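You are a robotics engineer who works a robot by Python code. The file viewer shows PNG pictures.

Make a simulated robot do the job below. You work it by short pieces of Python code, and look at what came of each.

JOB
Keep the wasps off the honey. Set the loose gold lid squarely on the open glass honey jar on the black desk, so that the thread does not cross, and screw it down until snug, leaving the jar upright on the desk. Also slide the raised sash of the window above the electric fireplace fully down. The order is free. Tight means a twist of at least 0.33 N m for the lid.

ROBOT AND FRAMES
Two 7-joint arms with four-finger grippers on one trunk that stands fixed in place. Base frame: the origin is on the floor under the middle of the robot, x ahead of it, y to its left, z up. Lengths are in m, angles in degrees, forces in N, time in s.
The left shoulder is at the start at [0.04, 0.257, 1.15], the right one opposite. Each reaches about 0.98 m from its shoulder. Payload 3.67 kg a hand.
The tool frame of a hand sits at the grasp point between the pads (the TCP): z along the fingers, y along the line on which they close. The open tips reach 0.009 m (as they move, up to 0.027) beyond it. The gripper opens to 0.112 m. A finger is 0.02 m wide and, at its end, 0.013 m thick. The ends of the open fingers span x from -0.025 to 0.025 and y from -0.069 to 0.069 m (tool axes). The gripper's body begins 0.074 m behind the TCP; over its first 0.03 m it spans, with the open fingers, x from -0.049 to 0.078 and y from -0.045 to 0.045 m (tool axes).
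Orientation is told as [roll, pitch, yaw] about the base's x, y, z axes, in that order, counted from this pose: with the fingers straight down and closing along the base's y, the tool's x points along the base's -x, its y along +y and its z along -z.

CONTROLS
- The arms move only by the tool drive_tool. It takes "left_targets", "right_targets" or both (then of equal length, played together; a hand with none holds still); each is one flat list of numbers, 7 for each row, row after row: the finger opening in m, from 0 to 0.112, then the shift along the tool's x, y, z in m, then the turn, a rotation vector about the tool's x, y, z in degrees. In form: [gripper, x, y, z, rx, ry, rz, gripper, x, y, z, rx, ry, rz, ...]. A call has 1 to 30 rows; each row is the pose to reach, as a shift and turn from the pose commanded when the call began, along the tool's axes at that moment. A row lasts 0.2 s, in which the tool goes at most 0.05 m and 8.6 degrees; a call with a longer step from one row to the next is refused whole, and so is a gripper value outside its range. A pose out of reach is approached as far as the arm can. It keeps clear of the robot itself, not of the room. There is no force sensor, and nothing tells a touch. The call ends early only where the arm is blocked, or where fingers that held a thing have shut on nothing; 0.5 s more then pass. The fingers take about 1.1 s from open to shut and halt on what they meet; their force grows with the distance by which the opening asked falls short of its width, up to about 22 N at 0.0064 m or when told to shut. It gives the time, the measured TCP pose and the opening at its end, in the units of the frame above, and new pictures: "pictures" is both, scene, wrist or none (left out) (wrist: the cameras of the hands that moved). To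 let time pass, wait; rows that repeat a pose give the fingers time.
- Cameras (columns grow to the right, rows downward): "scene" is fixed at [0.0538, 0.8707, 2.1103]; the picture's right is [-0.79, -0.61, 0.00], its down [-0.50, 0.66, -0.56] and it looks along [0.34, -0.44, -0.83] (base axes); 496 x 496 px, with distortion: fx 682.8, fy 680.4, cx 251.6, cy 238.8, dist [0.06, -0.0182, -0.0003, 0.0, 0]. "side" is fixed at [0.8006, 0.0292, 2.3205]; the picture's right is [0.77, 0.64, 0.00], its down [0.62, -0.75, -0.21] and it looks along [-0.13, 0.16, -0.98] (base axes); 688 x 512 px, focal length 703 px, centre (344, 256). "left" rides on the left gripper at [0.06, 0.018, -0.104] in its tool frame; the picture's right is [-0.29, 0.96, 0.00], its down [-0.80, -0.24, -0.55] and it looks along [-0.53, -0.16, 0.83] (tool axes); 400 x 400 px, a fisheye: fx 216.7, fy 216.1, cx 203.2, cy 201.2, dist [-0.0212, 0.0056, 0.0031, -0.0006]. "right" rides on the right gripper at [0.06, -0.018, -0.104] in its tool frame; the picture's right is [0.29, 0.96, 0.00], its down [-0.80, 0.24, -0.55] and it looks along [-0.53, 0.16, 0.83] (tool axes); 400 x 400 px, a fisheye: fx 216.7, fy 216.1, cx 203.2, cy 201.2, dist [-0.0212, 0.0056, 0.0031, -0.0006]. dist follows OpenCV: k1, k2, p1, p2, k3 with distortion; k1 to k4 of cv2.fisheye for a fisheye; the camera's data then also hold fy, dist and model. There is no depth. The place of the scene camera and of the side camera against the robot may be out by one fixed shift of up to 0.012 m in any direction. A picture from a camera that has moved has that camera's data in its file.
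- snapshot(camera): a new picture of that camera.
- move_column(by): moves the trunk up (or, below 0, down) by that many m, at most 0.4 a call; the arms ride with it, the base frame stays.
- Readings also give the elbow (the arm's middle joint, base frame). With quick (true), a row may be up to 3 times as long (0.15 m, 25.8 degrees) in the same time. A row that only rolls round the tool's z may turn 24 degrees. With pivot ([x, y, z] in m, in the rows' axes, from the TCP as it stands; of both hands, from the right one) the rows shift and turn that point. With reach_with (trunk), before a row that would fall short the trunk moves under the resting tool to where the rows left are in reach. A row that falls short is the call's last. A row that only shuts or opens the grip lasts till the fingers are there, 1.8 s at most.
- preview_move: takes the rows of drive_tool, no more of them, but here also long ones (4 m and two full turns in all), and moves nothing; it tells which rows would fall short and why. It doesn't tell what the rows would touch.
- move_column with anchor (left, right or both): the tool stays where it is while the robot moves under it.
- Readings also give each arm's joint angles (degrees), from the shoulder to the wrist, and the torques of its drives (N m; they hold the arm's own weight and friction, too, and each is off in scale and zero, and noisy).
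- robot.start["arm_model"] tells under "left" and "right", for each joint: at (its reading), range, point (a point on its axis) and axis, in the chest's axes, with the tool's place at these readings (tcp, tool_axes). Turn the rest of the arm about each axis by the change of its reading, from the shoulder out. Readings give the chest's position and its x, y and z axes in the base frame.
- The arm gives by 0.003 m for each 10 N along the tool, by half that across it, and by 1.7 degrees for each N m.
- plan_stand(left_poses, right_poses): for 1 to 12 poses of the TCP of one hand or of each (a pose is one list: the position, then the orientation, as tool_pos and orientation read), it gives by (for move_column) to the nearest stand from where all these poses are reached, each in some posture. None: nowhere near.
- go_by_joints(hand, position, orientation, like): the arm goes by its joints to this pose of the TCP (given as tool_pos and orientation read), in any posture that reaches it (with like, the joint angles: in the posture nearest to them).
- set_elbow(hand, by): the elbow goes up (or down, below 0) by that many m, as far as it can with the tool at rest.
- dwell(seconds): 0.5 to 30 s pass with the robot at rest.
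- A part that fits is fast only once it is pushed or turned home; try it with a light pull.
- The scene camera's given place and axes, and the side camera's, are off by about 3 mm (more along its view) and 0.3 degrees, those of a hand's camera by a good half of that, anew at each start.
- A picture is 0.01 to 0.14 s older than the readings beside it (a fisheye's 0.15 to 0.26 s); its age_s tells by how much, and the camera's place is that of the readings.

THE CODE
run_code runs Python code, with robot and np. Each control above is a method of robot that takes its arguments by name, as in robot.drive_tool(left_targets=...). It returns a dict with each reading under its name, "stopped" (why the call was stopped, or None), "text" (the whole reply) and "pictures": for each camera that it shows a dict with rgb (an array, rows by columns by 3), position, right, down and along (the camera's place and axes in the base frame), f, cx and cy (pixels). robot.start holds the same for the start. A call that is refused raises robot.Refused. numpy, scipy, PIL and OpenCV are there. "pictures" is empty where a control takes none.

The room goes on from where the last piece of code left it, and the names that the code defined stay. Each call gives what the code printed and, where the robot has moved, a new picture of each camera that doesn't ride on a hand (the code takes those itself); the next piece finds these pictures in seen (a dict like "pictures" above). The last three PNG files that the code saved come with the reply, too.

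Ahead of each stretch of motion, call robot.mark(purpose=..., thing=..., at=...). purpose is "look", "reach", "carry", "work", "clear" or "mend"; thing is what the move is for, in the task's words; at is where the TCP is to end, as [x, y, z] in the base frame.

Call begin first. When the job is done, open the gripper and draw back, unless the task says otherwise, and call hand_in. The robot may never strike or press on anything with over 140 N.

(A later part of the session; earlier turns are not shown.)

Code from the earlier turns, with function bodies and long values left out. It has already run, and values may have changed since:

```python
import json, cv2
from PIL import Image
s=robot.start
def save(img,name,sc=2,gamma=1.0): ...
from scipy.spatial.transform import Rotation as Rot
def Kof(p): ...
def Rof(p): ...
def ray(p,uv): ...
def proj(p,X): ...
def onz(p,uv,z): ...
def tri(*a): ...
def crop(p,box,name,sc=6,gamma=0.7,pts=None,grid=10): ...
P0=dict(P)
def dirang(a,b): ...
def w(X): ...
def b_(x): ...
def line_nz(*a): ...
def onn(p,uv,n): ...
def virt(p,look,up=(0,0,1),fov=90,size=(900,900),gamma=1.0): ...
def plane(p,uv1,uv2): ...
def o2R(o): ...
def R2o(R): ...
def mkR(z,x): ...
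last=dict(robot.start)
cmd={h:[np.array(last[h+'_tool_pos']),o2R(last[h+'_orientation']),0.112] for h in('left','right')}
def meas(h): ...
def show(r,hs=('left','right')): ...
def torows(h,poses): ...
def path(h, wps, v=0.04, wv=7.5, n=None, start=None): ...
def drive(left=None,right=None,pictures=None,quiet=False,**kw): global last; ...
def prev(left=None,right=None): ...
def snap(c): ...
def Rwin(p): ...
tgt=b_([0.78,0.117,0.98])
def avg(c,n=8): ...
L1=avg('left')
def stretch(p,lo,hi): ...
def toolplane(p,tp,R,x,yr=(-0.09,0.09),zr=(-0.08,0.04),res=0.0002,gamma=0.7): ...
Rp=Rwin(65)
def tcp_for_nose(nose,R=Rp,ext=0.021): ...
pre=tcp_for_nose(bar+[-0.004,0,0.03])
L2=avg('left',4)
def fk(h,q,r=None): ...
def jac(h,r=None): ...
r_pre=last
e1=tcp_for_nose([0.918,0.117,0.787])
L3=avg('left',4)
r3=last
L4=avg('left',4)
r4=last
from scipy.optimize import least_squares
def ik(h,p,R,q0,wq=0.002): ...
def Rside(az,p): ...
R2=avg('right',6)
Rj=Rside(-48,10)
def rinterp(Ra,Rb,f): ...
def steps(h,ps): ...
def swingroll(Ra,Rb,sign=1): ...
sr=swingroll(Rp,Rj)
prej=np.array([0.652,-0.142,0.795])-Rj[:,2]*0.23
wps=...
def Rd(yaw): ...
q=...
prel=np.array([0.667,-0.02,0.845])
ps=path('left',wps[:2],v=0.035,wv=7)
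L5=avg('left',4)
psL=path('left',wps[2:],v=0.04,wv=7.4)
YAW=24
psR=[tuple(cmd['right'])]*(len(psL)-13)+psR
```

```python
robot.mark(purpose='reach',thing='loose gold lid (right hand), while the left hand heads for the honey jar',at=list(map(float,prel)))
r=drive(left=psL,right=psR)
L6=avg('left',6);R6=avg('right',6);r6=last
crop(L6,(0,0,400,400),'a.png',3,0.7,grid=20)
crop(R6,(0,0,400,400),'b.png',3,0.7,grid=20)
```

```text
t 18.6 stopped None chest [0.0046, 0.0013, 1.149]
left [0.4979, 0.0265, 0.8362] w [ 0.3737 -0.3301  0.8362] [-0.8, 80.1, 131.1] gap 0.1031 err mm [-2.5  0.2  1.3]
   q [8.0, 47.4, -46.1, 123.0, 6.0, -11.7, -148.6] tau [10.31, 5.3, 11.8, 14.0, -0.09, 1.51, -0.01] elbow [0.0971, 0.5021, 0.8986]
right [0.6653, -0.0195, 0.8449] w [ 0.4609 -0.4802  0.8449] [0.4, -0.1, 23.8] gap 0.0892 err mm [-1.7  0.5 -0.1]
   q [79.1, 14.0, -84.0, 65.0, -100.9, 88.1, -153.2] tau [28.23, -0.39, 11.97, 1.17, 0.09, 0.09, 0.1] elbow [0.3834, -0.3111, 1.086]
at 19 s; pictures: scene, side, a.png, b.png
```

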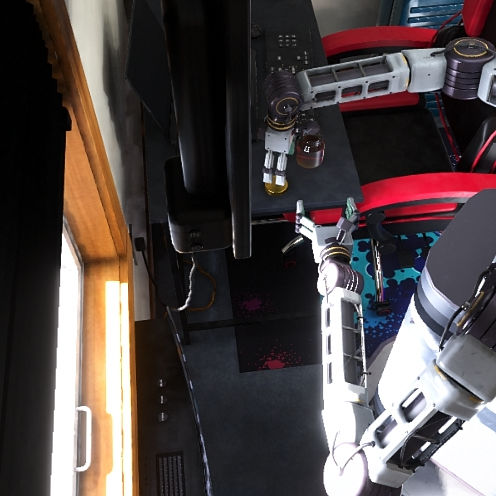

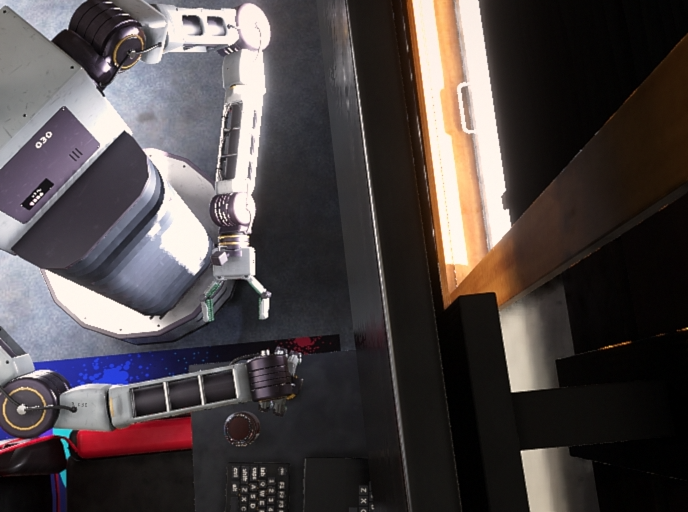

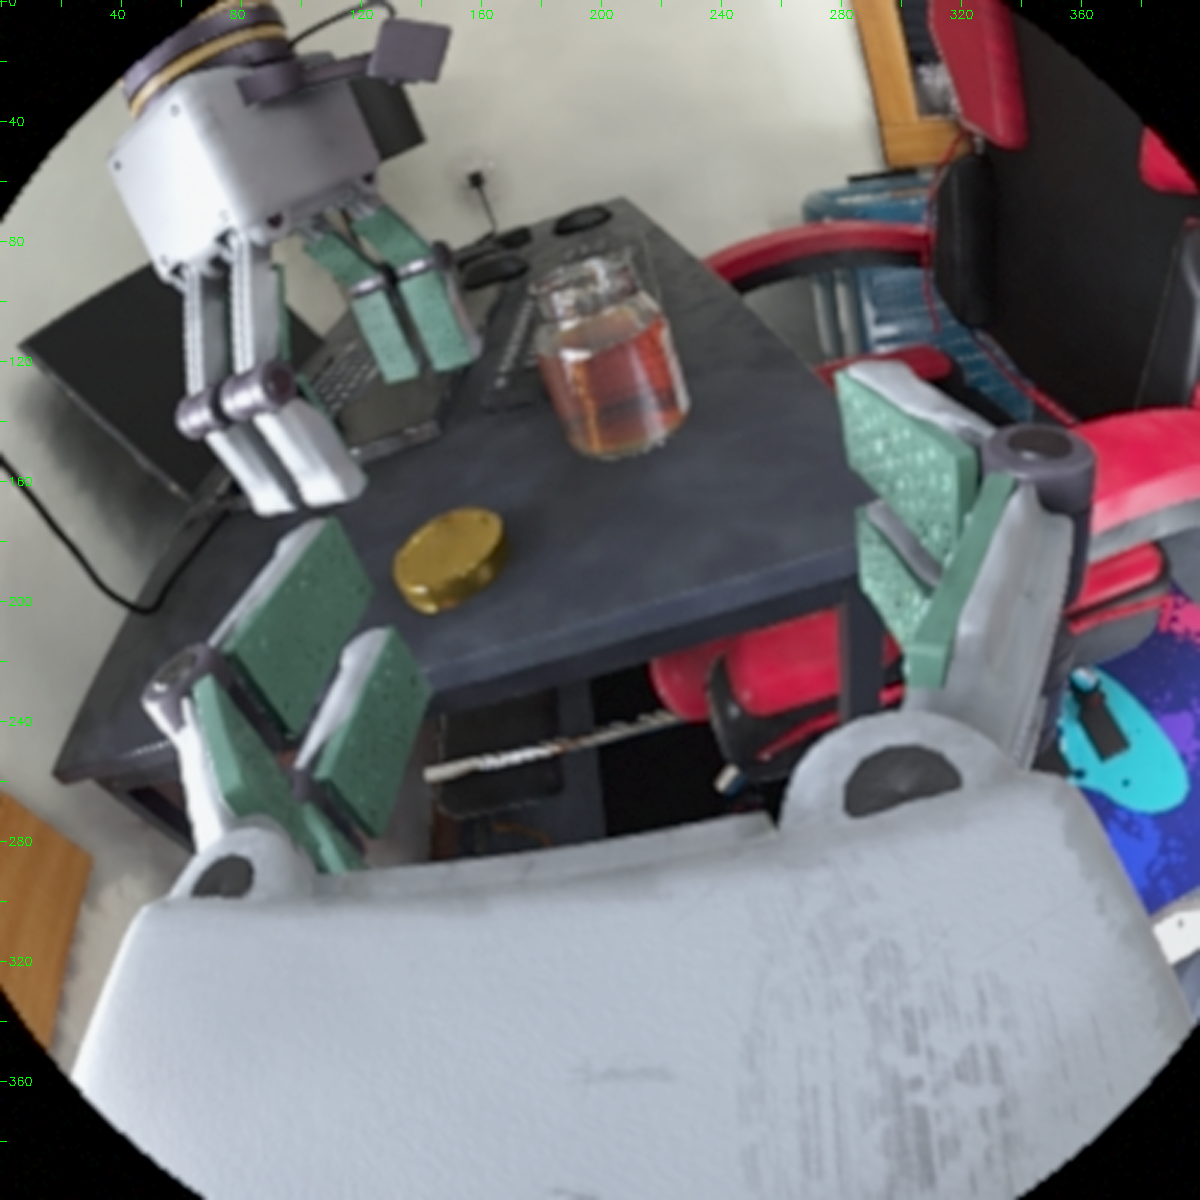

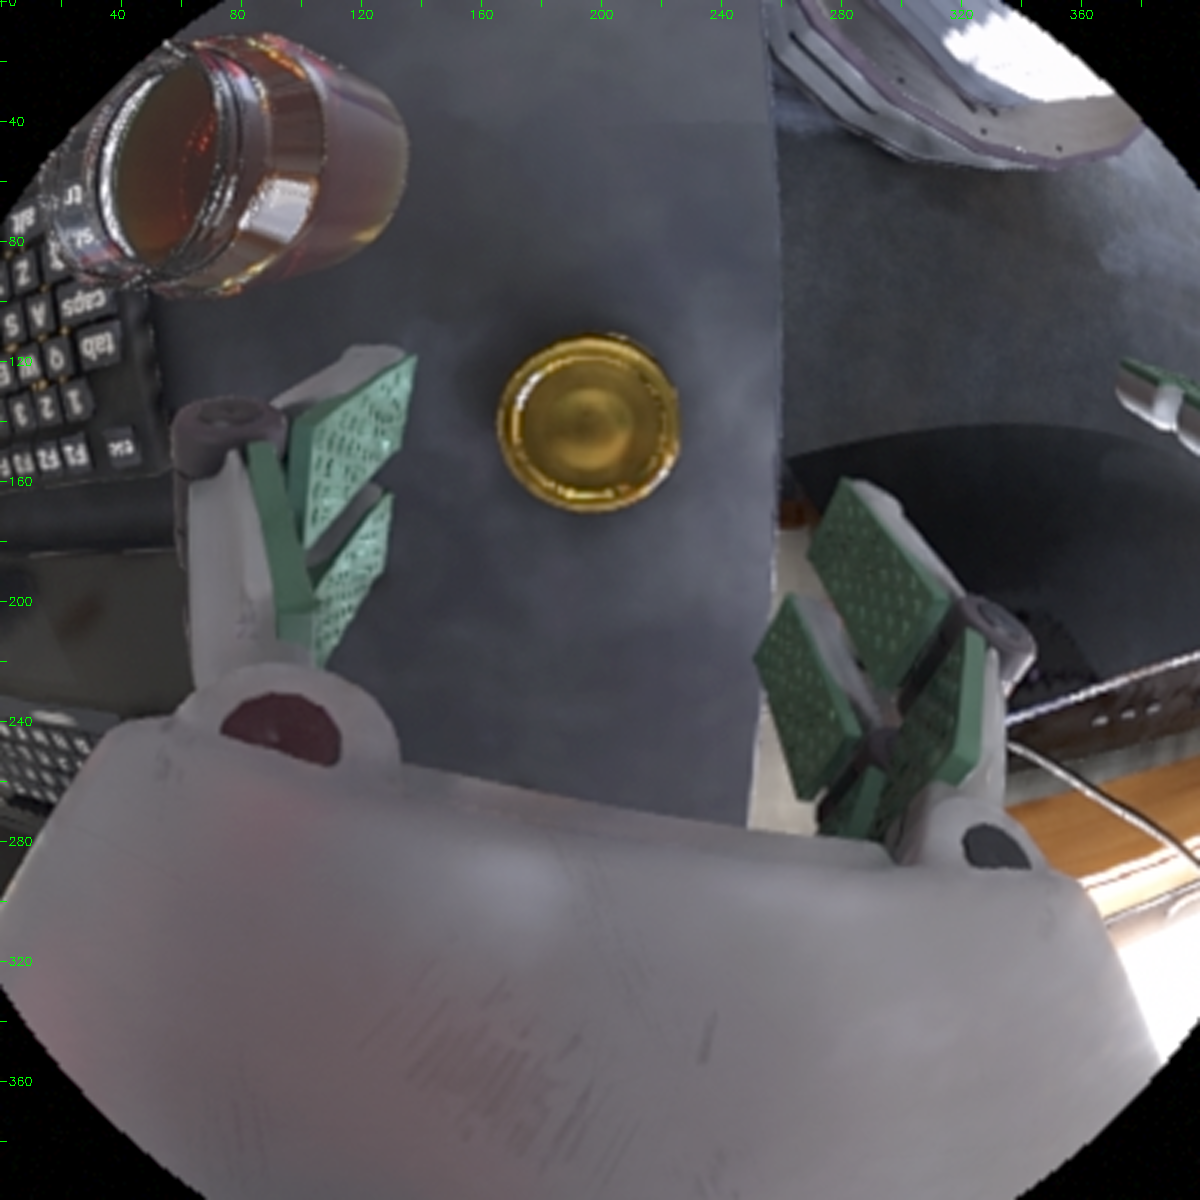

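```python
def circ(c,r,n=72,R=np.eye(3)):
    a=np.linspace(0,2*np.pi,n,endpoint=False);return np.array(c)+r*np.c_[np.cos(a),np.sin(a),0*a]@R.T
def goldedge(p,box,th=0.22,sc=6):
    x0,y0,x1,y1=box;im=cv2.resize(p['rgb'][y0:y1,x0:x1].astype(np.float32),None,fx=sc,fy=sc,interpolation=cv2.INTER_CUBIC)
    y=((im[...,0]+im[...,1])/2-im[...,2])/(im.mean(2)+10)
    cs,_=cv2.findContours((y>th).astype(np.uint8),cv2.RETR_EXTERNAL,cv2.CHAIN_APPROX_NONE);c=max(cs,key=cv2.contourArea)[::8,0]
    return (c+0.5)/sc-0.5+[x0,y0]
def sildist(p,X,pts):
    h=cv2.convexHull(proj(p,X).astype(np.float32))[:,0].astype(float)
    uv=proj(p,X);from scipy.spatial import ConvexHull
    eq=ConvexHull(uv).equations
    return (pts@eq[:,:2].T+eq[:,2]).max(1)
obs=[(L6,goldedge(L6,(125,160,178,210),0.35)),(R6,goldedge(R6,(155,100,240,180),0.35)),(R2,goldedge(R2,(160,165,210,212),0.35))]
def lidpts(x): return np.r_[circ([x[0],x[1],x[2]],x[3]-0.001),circ([x[0],x[1],x[2]-0.0015],x[3]),circ([x[0],x[1],x[2]-x[4]],x[3])]
for ob in (obs,obs[:2]):
    o=least_squares(lambda x:np.concatenate([sildist(p,lidpts(x),e) for p,e in ob]),[0.667,-0.02,0.762,0.031,0.012],loss='soft_l1',x_scale=0.001);print(o.x,np.std(o.fun))
lidfit=o.x
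Image.fromarray(np.hstack([crop(L6,(110,145,190,225),None,9,pts=proj(L6,lidpts(o.x))),crop(R6,(156,100,236,180),None,9,pts=proj(R6,lidpts(o.x)))])).save('a.png')
crop(L6,(160,70,250,165),'b.png',11)
crop(R6,(0,0,145,110),'c.png',9)
```

```text
[ 0.6716 -0.0224  0.7529  0.0298  0.0118] 1.2946426149817243
[ 0.6717 -0.0224  0.7531  0.0298  0.0117] 1.3518328974388985
at 19 s; pictures: a.png, b.png, c.png
```

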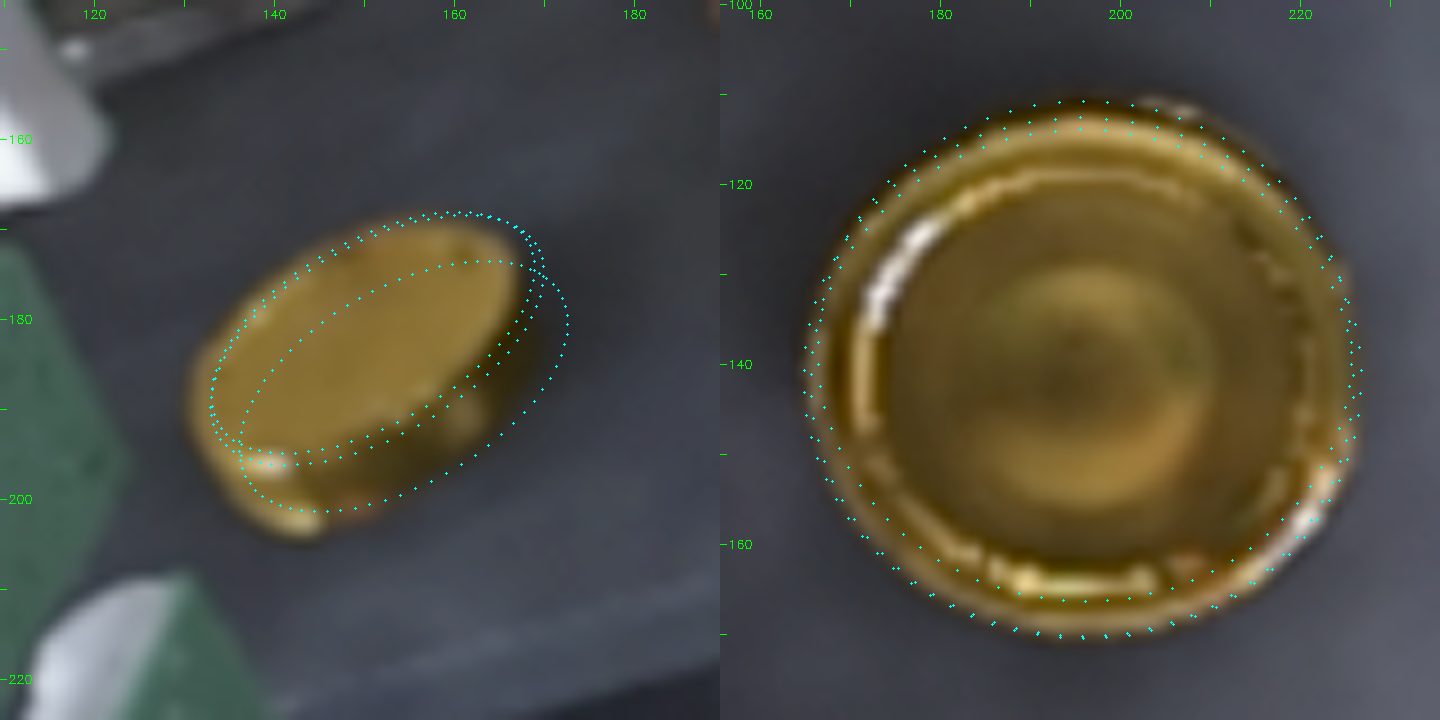

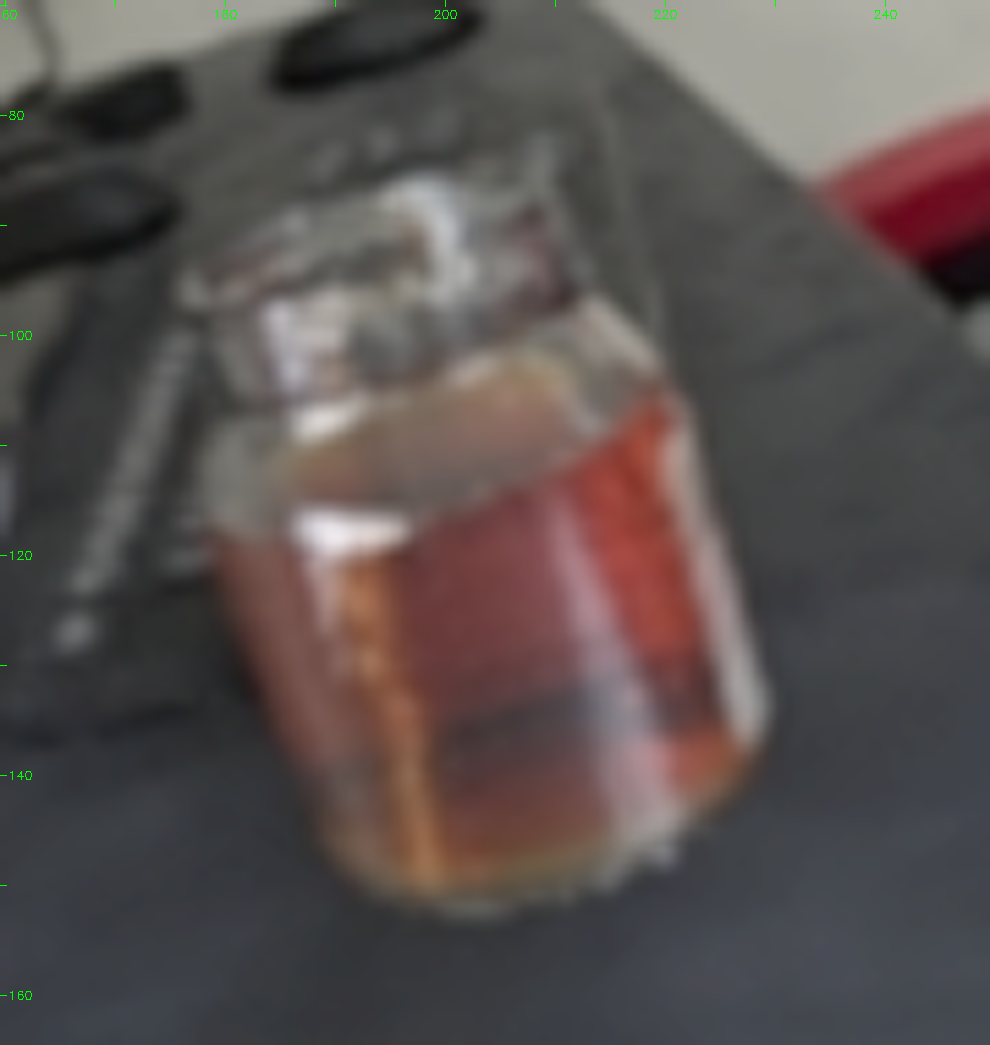

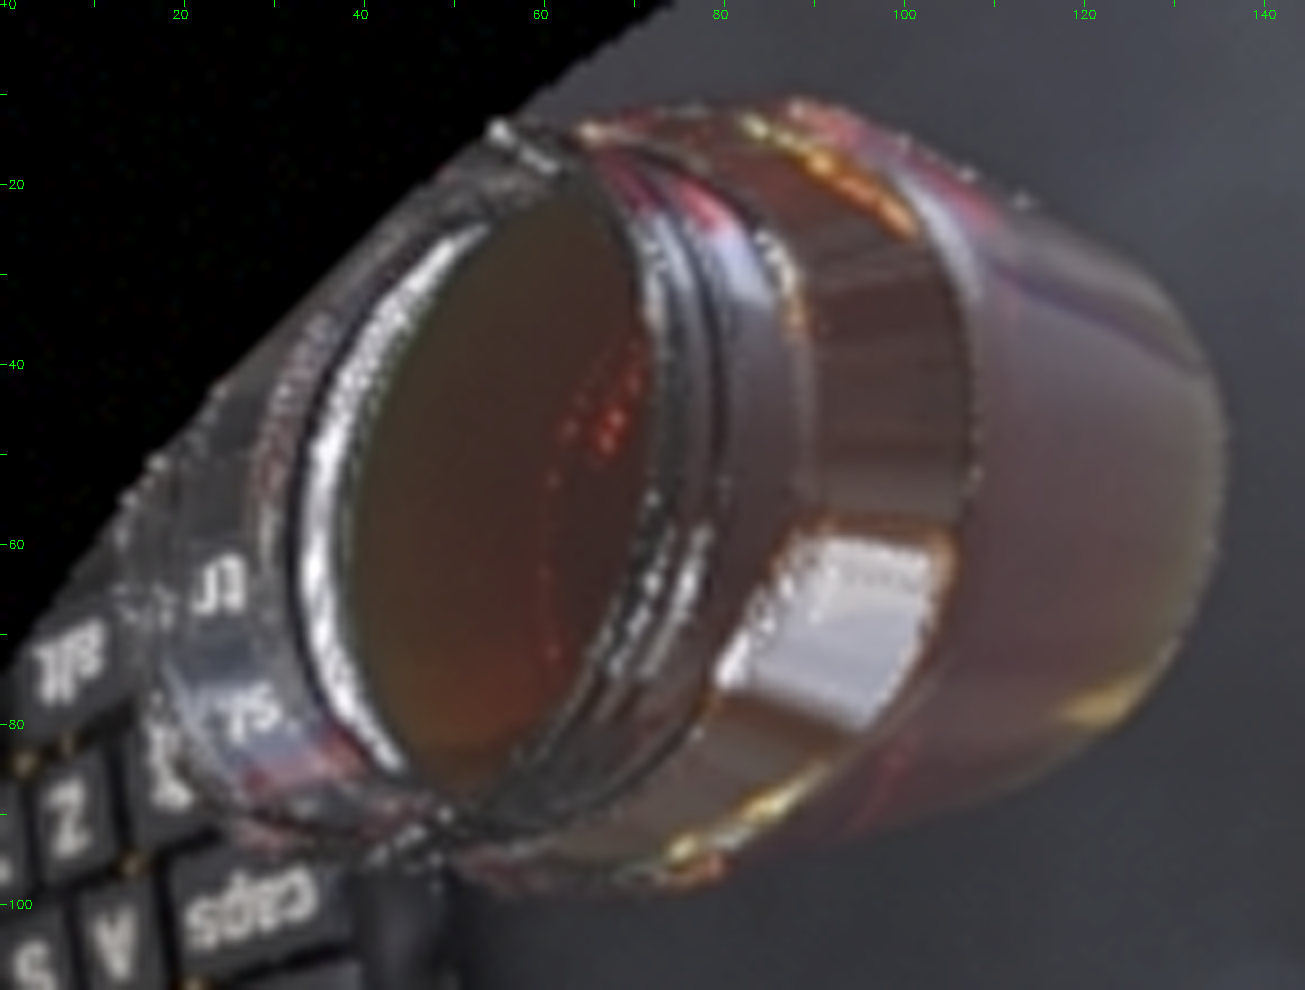

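```python
def padpts(gap,tz):
    return np.array([[x,sg*gap/2,tz] for sg in(-1,1) for x in(0.025,0.005,-0.005,-0.025)])
def tw(r,h,X): return np.array(r[h+'_tool_pos'])+np.array(X)@o2R(r[h+'_orientation']).T
def camtool(p,r,h):
    R=o2R(r[h+'_orientation']);return R.T@(p['position']-np.array(r[h+'_tool_pos'])),Rof(p)@R
print(camtool(R6,r6,'right'),camtool(L6,r6,'left'))
uvR6=proj(R6,tw(r6,'right',padpts(0.0892,0.017)));uvR2=proj(R2,tw(r4,'right',padpts(0.1122,0.009)))
uvL6=proj(L6,tw(r6,'left',padpts(0.1031,0.0125)));uvLR=proj(L6,tw(r6,'right',padpts(0.0892,0.017)))
print(uvR6,uvR2,uvL6,uvLR)
Image.fromarray(np.vstack([np.hstack([crop(R6,(80,100,160,230),None,6,pts=uvR6),crop(R6,(235,150,315,280),None,6,pts=uvR6),crop(R2,(60,100,140,230),None,6,pts=uvR2),crop(R2,(250,150,330,280),None,6,pts=uvR2)])])).save('a.png')
Image.fromarray(np.hstack([crop(L6,(80,150,160,280),None,6,pts=uvL6),crop(L6,(255,100,335,230),None,6,pts=uvL6),crop(L6,(60,70,180,200),None,6,pts=uvLR)])).save('b.png')
```

```text
(array([ 0.0597, -0.0176, -0.1059]), array([[ 0.2878,  0.9577,  0.0003],
       [-0.7979,  0.2401, -0.5529],
       [-0.5297,  0.159 ,  0.8332]])) (array([ 0.0593,  0.0177, -0.1042]), array([[-0.289 ,  0.9574,  0.0018],
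       [-0.7978, -0.2398, -0.5533],
       [-0.5293, -0.1613,  0.833 ]]))
[[141.8654 121.2945]
 [136.1666 151.6588]
 [133.8902 165.7142]
 [130.3212 191.2869]
 [280.7558 161.7601]
 [268.2559 187.3617]
 [262.228  199.2126]
 [250.8332 220.8293]] [[118.2183 122.2698]
 [113.8181 154.4532]
 [112.2875 169.216 ]
 [110.2871 195.8218]
 [300.6527 174.8677]
 [286.7069 200.4786]
 [279.9467 212.2411]
 [267.1238 233.5343]] [[113.67   168.4606]
 [127.0783 194.1916]
 [133.568  206.0526]
 [145.8649 227.5954]
 [279.0426 120.5132]
 [284.0476 152.1309]
 [285.9097 166.6955]
 [288.5848 193.0511]] [[158.1346 118.6746]
 [146.1607 121.6831]
 [140.5184 123.1732]
 [129.8977 126.1062]
 [123.5925 157.2448]
 [110.6796 159.7875]
 [104.7895 160.9989]
 [ 94.0264 163.2973]]
at 19 s; pictures: a.png, b.png
```

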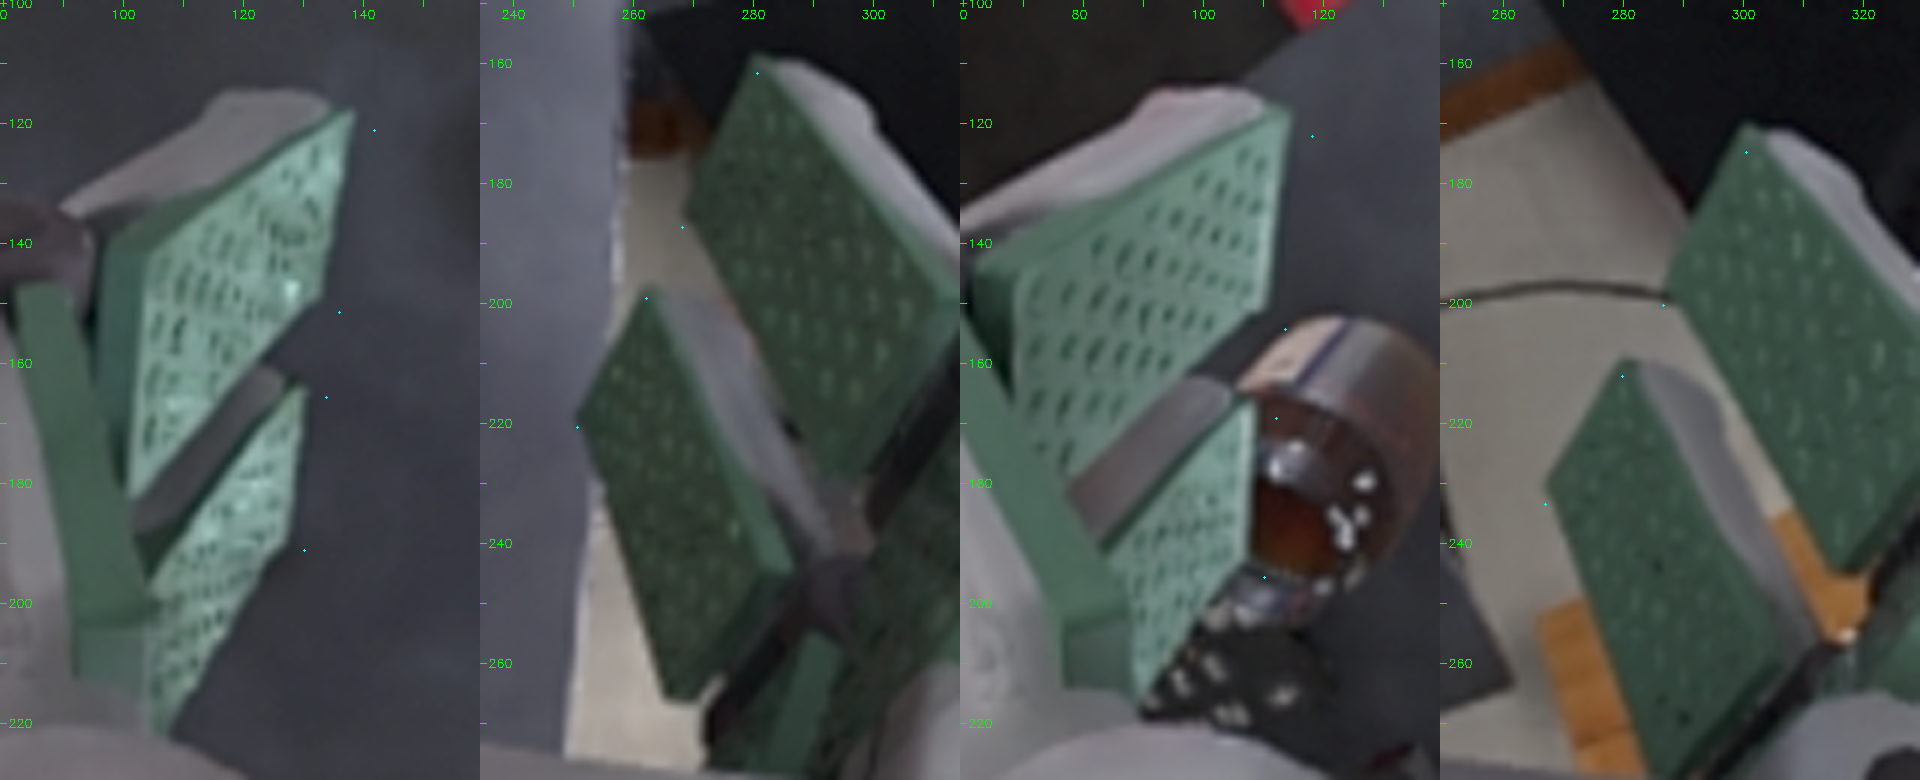

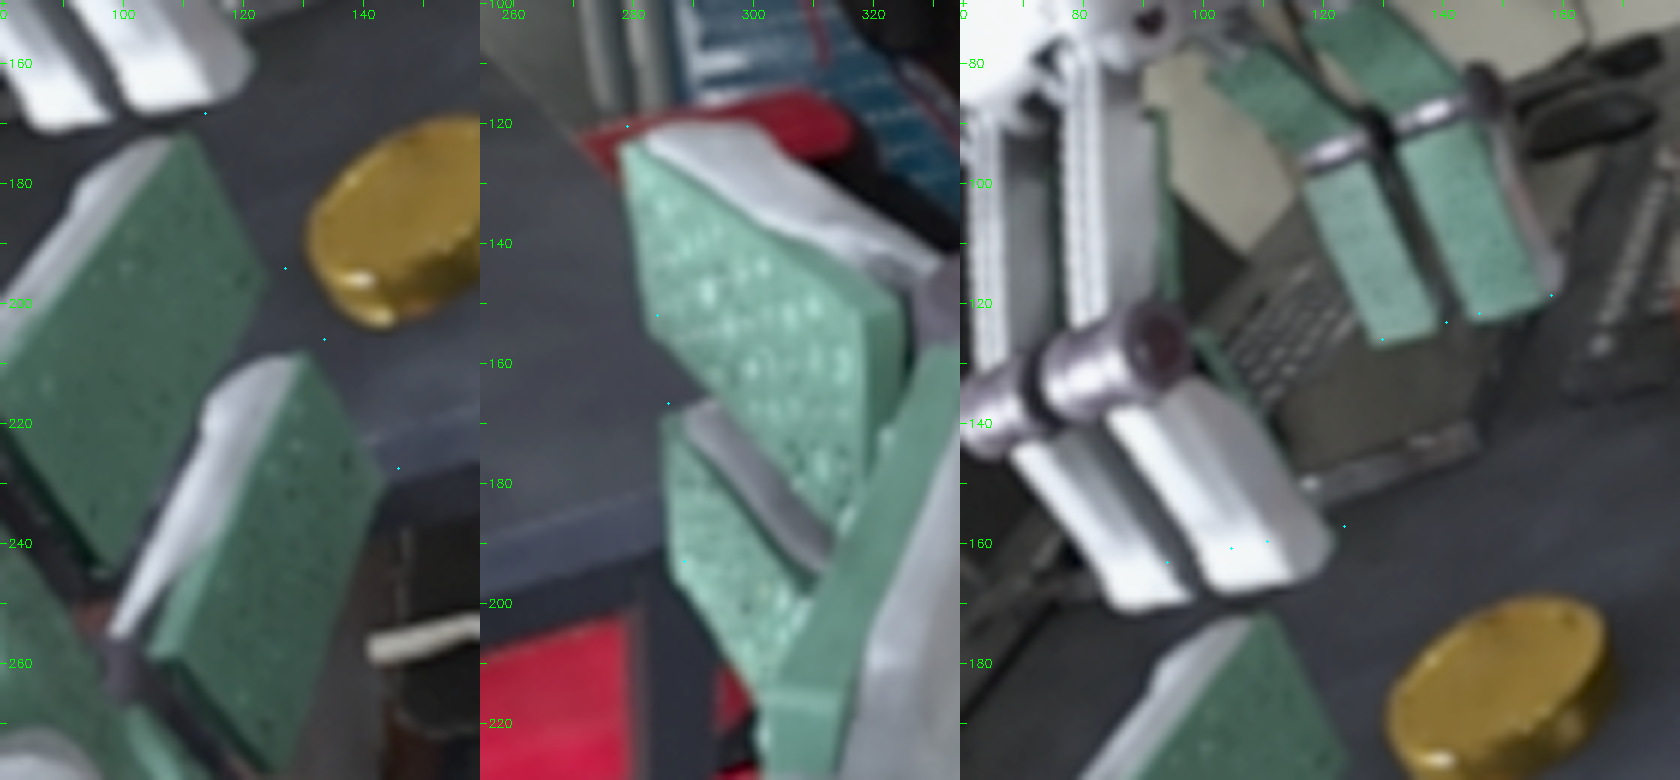

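```python
oR6=np.array([(138.3,118),(133,149),(130.7,163.5),(127.3,189.5),(280.3,158.7),(268.3,185),(262,196.8),(250.5,219)])
oR2=np.array([(114.3,118),(110,151),(108.6,165.5),(107,193),(300.5,170.7),(286.7,197),(279.8,209),(267,230.5)])
oL6=np.array([(110.6,171.6),(124,197),(130,208.5),(143.3,230),(277.7,123.5),(282.5,154.5),(284.6,169.3),(287,195.7)])
oLR=np.array([(156.5,120),(145,123.5),(139.2,124.7),(128.7,127.5),(122,160)])
def adj(p,c):
    q=dict(p);Rc=Rof(p);q['position']=p['position']+np.array(c[:3])@Rc/1000
    Rn=Rot.from_rotvec(np.radians(c[3:6])).as_matrix()@Rc;q['right'],q['down'],q['along']=Rn;return q
def res(x):
    cl,cr=x[:6],x[6:12];t112,t103,t89,dg=x[12:16]/1000;lid=x[16:21]/1000
    l6,r6_,r2_=adj(L6,cl),adj(R6,cr),adj(R2,cr)
    out=[(proj(r6_,tw(r6,'right',padpts(0.0892+dg,t89)))-oR6).ravel()/0.5,(proj(r2_,tw(r4,'right',padpts(0.1122+dg,t112)))-oR2).ravel()/0.5,
         (proj(l6,tw(r6,'left',padpts(0.1031+dg,t103)))-oL6).ravel()/0.5,(proj(l6,tw(r6,'right',padpts(0.0892+dg,t89)))[:5]-oLR).ravel()/0.7]
    for p,(_,e) in zip((l6,r6_,r2_),obs): out.append(sildist(p,lidpts(lid),e)/np.sqrt(len(e))*6)
    out+=[cl[:3]/1.7,cr[:3]/1.7,cl[3:]/0.2,cr[3:]/0.2,[(t112-0.009)/0.0007,dg/0.001]]
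    return np.concatenate(out)
o=least_squares(res,np.r_[np.zeros(12),9,12.5,17,0,lidfit*1000]);x=o.x;print(x.round(2),o.cost)
CL,CR=x[:6],x[6:12];lidfit=x[16:21]/1000
l6,r6_,r2_=adj(L6,CL),adj(R6,CR),adj(R2,CR)
Image.fromarray(np.hstack([crop(L6,(110,145,190,225),None,9,pts=proj(l6,lidpts(lidfit))),crop(R6,(156,100,236,180),None,9,pts=proj(r6_,lidpts(lidfit)))])).save('a.png')
# jar body silhouettes
eL=np.array([(178.3,119),(182.5,130),(187.5,142),(192,149),(198,152),(205,152.8),(214,150),(222,145.5),(228,139),(229.5,133),(226,120),(222.5,107.5)])
eR=np.array([(100,15),(113,22),(124,28.5),(132,36.5),(135.8,50),(133.5,64),(126,77.5),(115,86),(100,91),(88,94.5)])
eR2=np.array([(107,161),(114,154.5),(123,152),(132,154.5),(139,161),(141.5,169),(138,180),(133,190)])
shR=np.array([(100,21),(105,29),(107.5,40),(107.5,52),(105,64),(101,74),(95,82),(85,91)])
shL=np.array([(184,120),(195,118.5),(206,114.5),(215,109.5)])
nkR=np.array([(83,23),(87.5,32),(89.8,45),(88,58),(83,68),(77,80),(66,88.5)])
nkL=np.array([(183,107),(192,105.5),(202,102),(211,97.5)])
topL=np.array([(176,95.5),(209,85.5)])
topR=np.array([(14,57),(15,70),(19,82),(26,90),(38,92.5),(55,85),(66,73),(72,60),(75,45),(73,30),(66,18),(55,14)])
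def cdist(p,c,r,pts):
    uv=proj(p,circ(c,r,720));return np.array([np.linalg.norm(uv-q,axis=1).min() for q in pts])
def jres(j):
    cx,cy,z0,rb,zs,rn,zn,zt,rt=j/1000
    body=np.r_[circ([cx,cy,z0],rb-0.002),circ([cx,cy,z0+0.003],rb),circ([cx,cy,zs],rb)]
    return np.concatenate([sildist(l6,body,eL),sildist(r6_,body,eR),sildist(r2_,body,eR2),cdist(r6_,[cx,cy,zs],rb,shR),cdist(l6,[cx,cy,zs],rb,shL),cdist(r6_,[cx,cy,zn],rn,nkR),cdist(l6,[cx,cy,zn],rn,nkL),cdist(l6,[cx,cy,zt],rt,topL),0.5*cdist(r6_,[cx,cy,zt],rt,topR)])
o=least_squares(jres,[655,-146,742,36,802,27,815,830,27],diff_step=1e-4);J=o.x/1000;print(o.x.round(1),np.std(o.fun))
def jarpts(J):
    cx,cy,z0,rb,zs,rn,zn,zt,rt=J;return np.r_[circ([cx,cy,z0],rb),circ([cx,cy,zs],rb),circ([cx,cy,zn],rn),circ([cx,cy,zt],rt)]
crop(L6,(160,70,250,165),'b.png',10,pts=proj(l6,jarpts(J)))
crop(R6,(0,0,145,110),'c.png',8,pts=proj(r6_,jarpts(J)))
```

```text
[  1.41  -1.66   0.5   -0.15  -0.1    0.05   1.28   1.     2.05   0.28
   0.06  -0.22   9.7   12.84  16.79   0.89 671.74 -20.68 756.55  28.94
  13.94] 36.693176641448495
[ 659.4 -150.   742.6   35.8  805.9   25.6  812.1  834.2   26.2] 0.7888008996536603
at 19 s; pictures: a.png, b.png, c.png
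```

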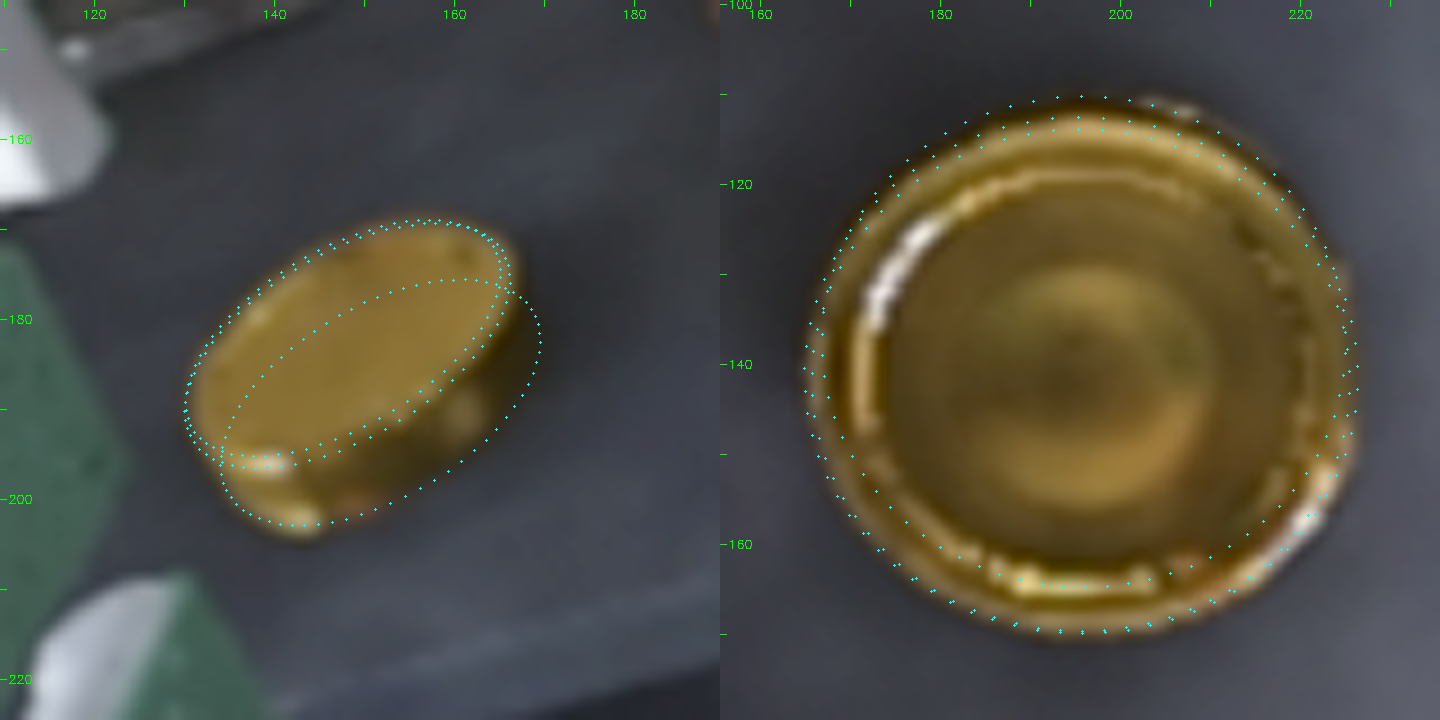

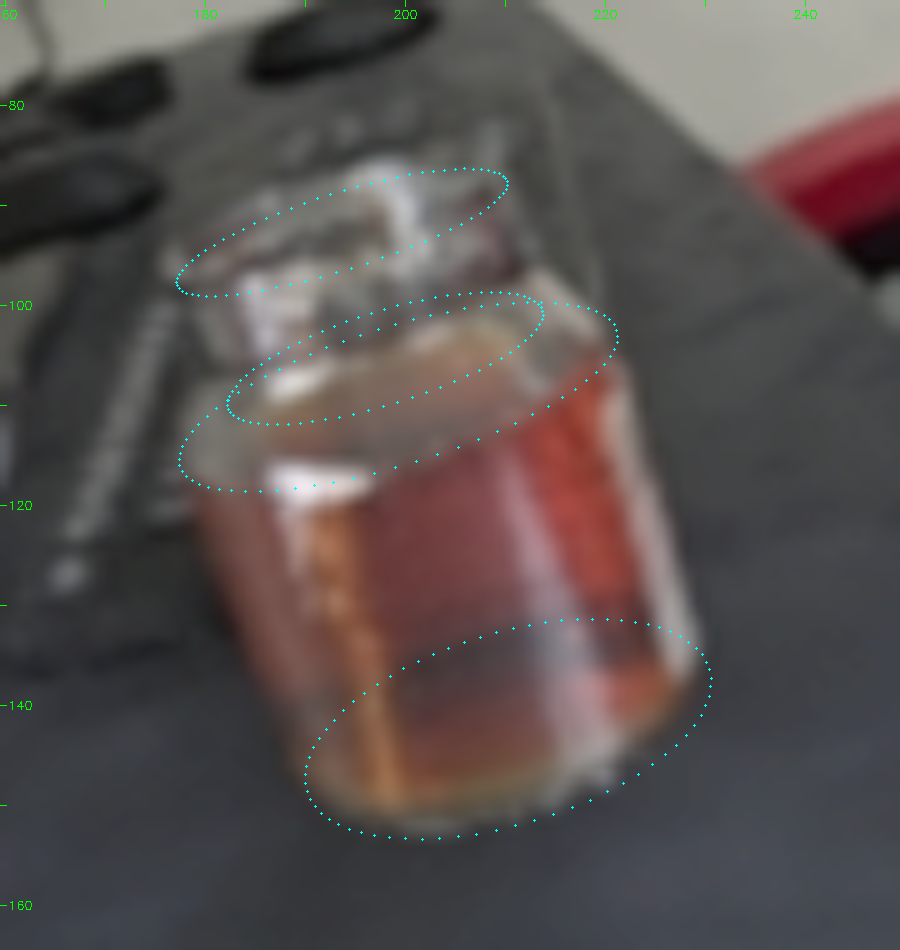

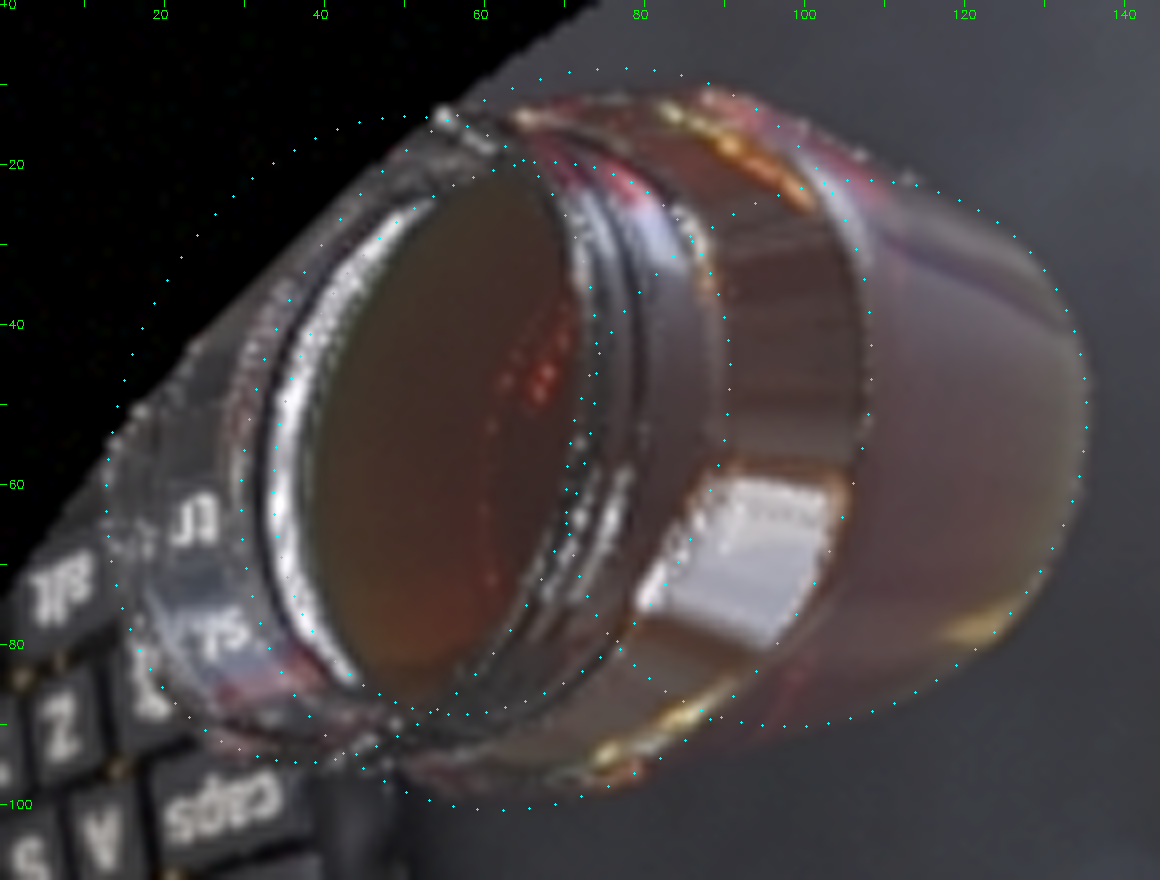

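```python
def resync(h): p,R=meas(h);cmd[h]=[p,R,cmd[h][2]]
resync('right');resync('left')
gl=np.array([lidfit[0],lidfit[1],0.768])
ps=path('right',[(gl+[0,0,0.03],Rd(YAW),0.082),(gl,Rd(YAW),0.076)],v=0.02)
ps+=[(gl,Rd(YAW),0.0)]
robot.mark(purpose='reach',thing='loose gold lid',at=list(map(float,gl)))
r=drive(right=ps)
def cam(h,n=6): return adj(avg(h,n),CL if h=='left' else CR)
L7=cam('left');R7=cam('right');r7=last
crop(L7,(80,100,240,240),'a.png',7,pts=proj(L7,lidpts(lidfit))[::3])
crop(R7,(90,70,310,260),'b.png',5,pts=proj(R7,lidpts(lidfit)))
```

```text
t 21.4 stopped None chest [0.0045, 0.0013, 1.149]
right [0.6733, -0.0221, 0.7686] w [ 0.4647 -0.4877  0.7686] [-0.3, 0.3, 24.1] gap 0.0578 err mm [ 1.6 -1.4  0.6]
   q [74.5, 10.9, -87.0, 57.8, -103.3, 82.0, -156.6] tau [28.28, -1.27, 10.64, 0.82, 0.18, -0.07, 0.15] elbow [0.3783, -0.2921, 1.0587]
at 21 s; pictures: scene, side, a.png, b.png
```

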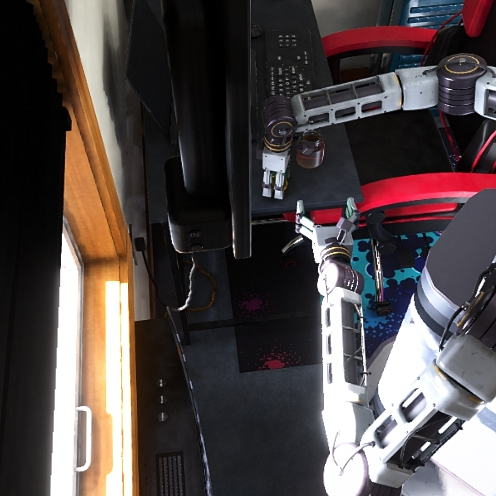

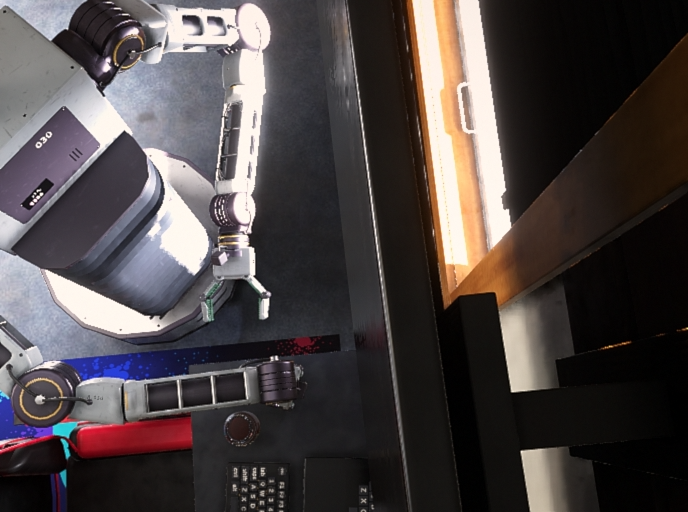

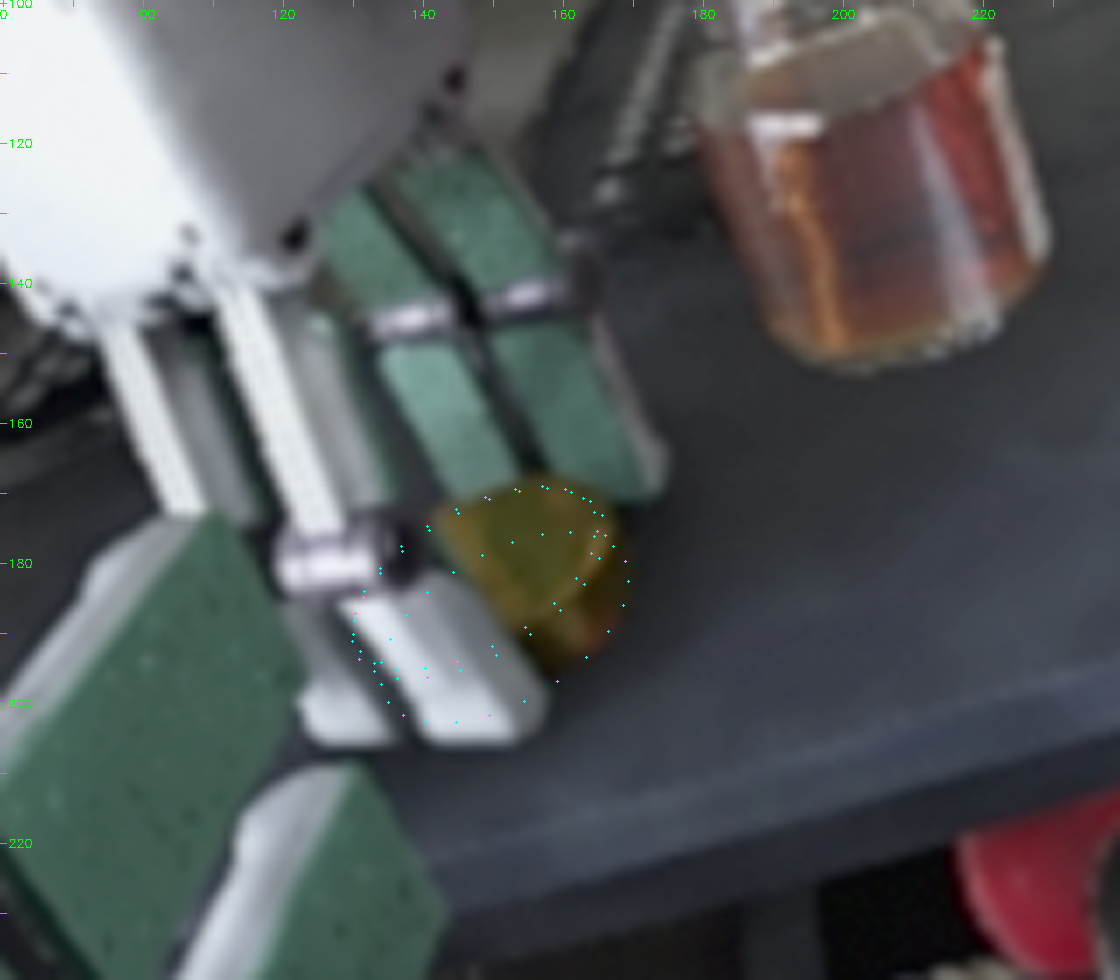

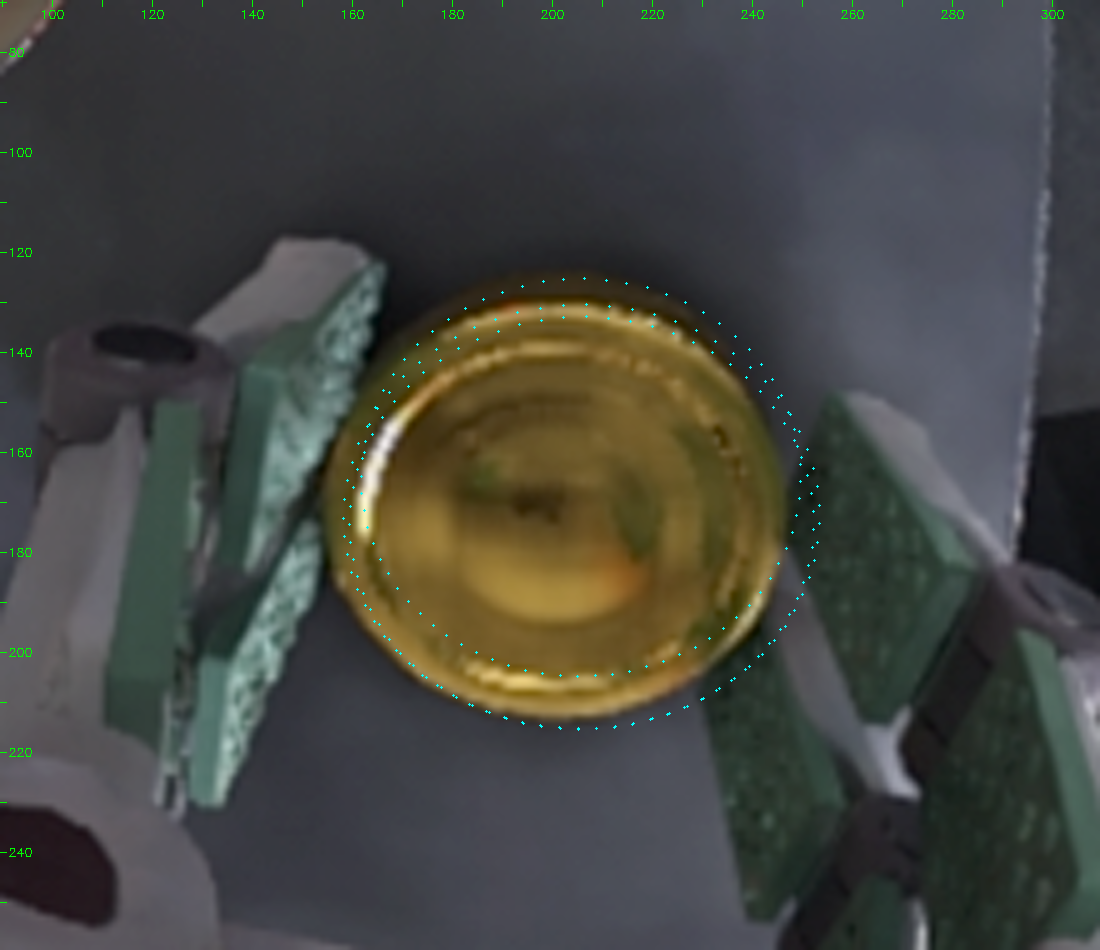

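```python
CT={'left':np.array([0.06,0.018,-0.104]),'right':np.array([0.06,-0.018,-0.104])}
def camR(h):
    sg=1 if h=='left' else -1
    al=np.array([-0.5297,-0.1589*sg,0.8332]);al/=np.linalg.norm(al);rt=np.array([-0.2873*sg,0.9578,0]);rt-=al*(rt@al);rt/=np.linalg.norm(rt);return np.array([rt,np.cross(al,rt),al])
def tcpfromcam(p,h):
    R=Rof(p).T@camR(h);u,_,vt=np.linalg.svd(R);R=u@vt;return p['position']-R@CT[h],R
for nm,p,r,c in [('L',P0['left'],s,np.array(s['left_tool_pos'])),('L1',L1,None,tgt),('L2',L2,r_pre,pre),('L3',L3,r3,e1),('L4',L4,r4,e1-[0,0,0.02]),('L5',L5,None,wps[1][0]),('L6',L6,r6,prej),('L7',snap('left'),r7,prej)]:
    t,R=tcpfromcam(p,'left');print(nm,'cam-cmd',((t-c)*1000).round(1),'cam-read',None if r is None else ((t-r['left_tool_pos'])*1000).round(1),R2o(R).round(2))
for nm,p,r,c in [('R',P0['right'],s,np.array(s['right_tool_pos'])),('R2',R2,r4,np.array(s['right_tool_pos'])),('R6',R6,r6,prel),('R7',snap('right'),r7,gl+prel-r6['right_tool_pos'])]:
    t,R=tcpfromcam(p,'right');print(nm,'cam-cmd',((t-c)*1000).round(1),'cam-read',((t-r['right_tool_pos'])*1000).round(1),R2o(R).round(2),r['right_orientation'])
print([ (r['right_tool_pos'],r['right_orientation']) for r in (s,r_pre,r3,r4)])
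print([ (r['left_tool_pos'],r['left_orientation']) for r in (r6,r7)])
```

```text
L cam-cmd [-1.   1.3 -1.1] cam-read [-1.   1.3 -1.1] [-0.06 -0.01  0.03]
L1 cam-cmd [-3.4  1.5  1.2] cam-read None [ 54.9    0.07 -45.59]
L2 cam-cmd [-2.8  0.1  0.4] cam-read [-0.2 -0.8  0.9] [ 24.71  -0.07 -45.9 ]
L3 cam-cmd [-1.7  0.6  6.4] cam-read [-0.2 -0.8  1.5] [ 25.31   0.12 -45.84]
L4 cam-cmd [-2.1  1.  16.4] cam-read [-0.6  1.   2.5] [ 25.67   0.21 -45.83]
L5 cam-cmd [-2.  -0.1  1.7] cam-read None [ 25.64  -0.6  -63.47]
L6 cam-cmd [-2.4  0.8  0.7] cam-read [ 0.2  0.7 -0.6] [ -1.48  80.11 130.51]
L7 cam-cmd [-2.7  0.6  0.6] cam-read [ 0.2  0.7 -0.6] [ -1.55  80.11 130.45]
R cam-cmd [ 0.2 -0.4 -1.4] cam-read [ 0.2 -0.4 -1.4] [-0.07  0.03  0.03] [-0.1, 0.0, 0.0]
R2 cam-cmd [-2.1 -1.5 -0.4] cam-read [-0.3  0.1 -0.2] [-0.08  0.03  0.06] [0.0, -0.1, 0.0]
R6 cam-cmd [-1.6  0.9  1.8] cam-read [0.1 0.4 1.9] [ 0.38 -0.11 23.83] [0.4, -0.1, 23.8]
R7 cam-cmd [ 0.5 -1.2 -0. ] cam-read [ 0.7 -0.3 -0.5] [-0.29  0.12 24.15] [-0.3, 0.3, 24.1]
[([0.5067, -0.0303, 1.0239], [-0.1, 0.0, 0.0]), ([0.5067, -0.0303, 1.0242], [-0.1, 0.0, 0.0]), ([0.5064, -0.0304, 1.0241], [-0.1, 0.0, 0.0]), ([0.5049, -0.0319, 1.0237], [0.0, -0.1, 0.0])]
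[([0.4979, 0.0265, 0.8362], [-0.8, 80.1, 131.1]), ([0.4976, 0.0263, 0.8361], [-0.9, 80.1, 131.0])]
at 21 s; pictures: none, as the robot has not moved
```

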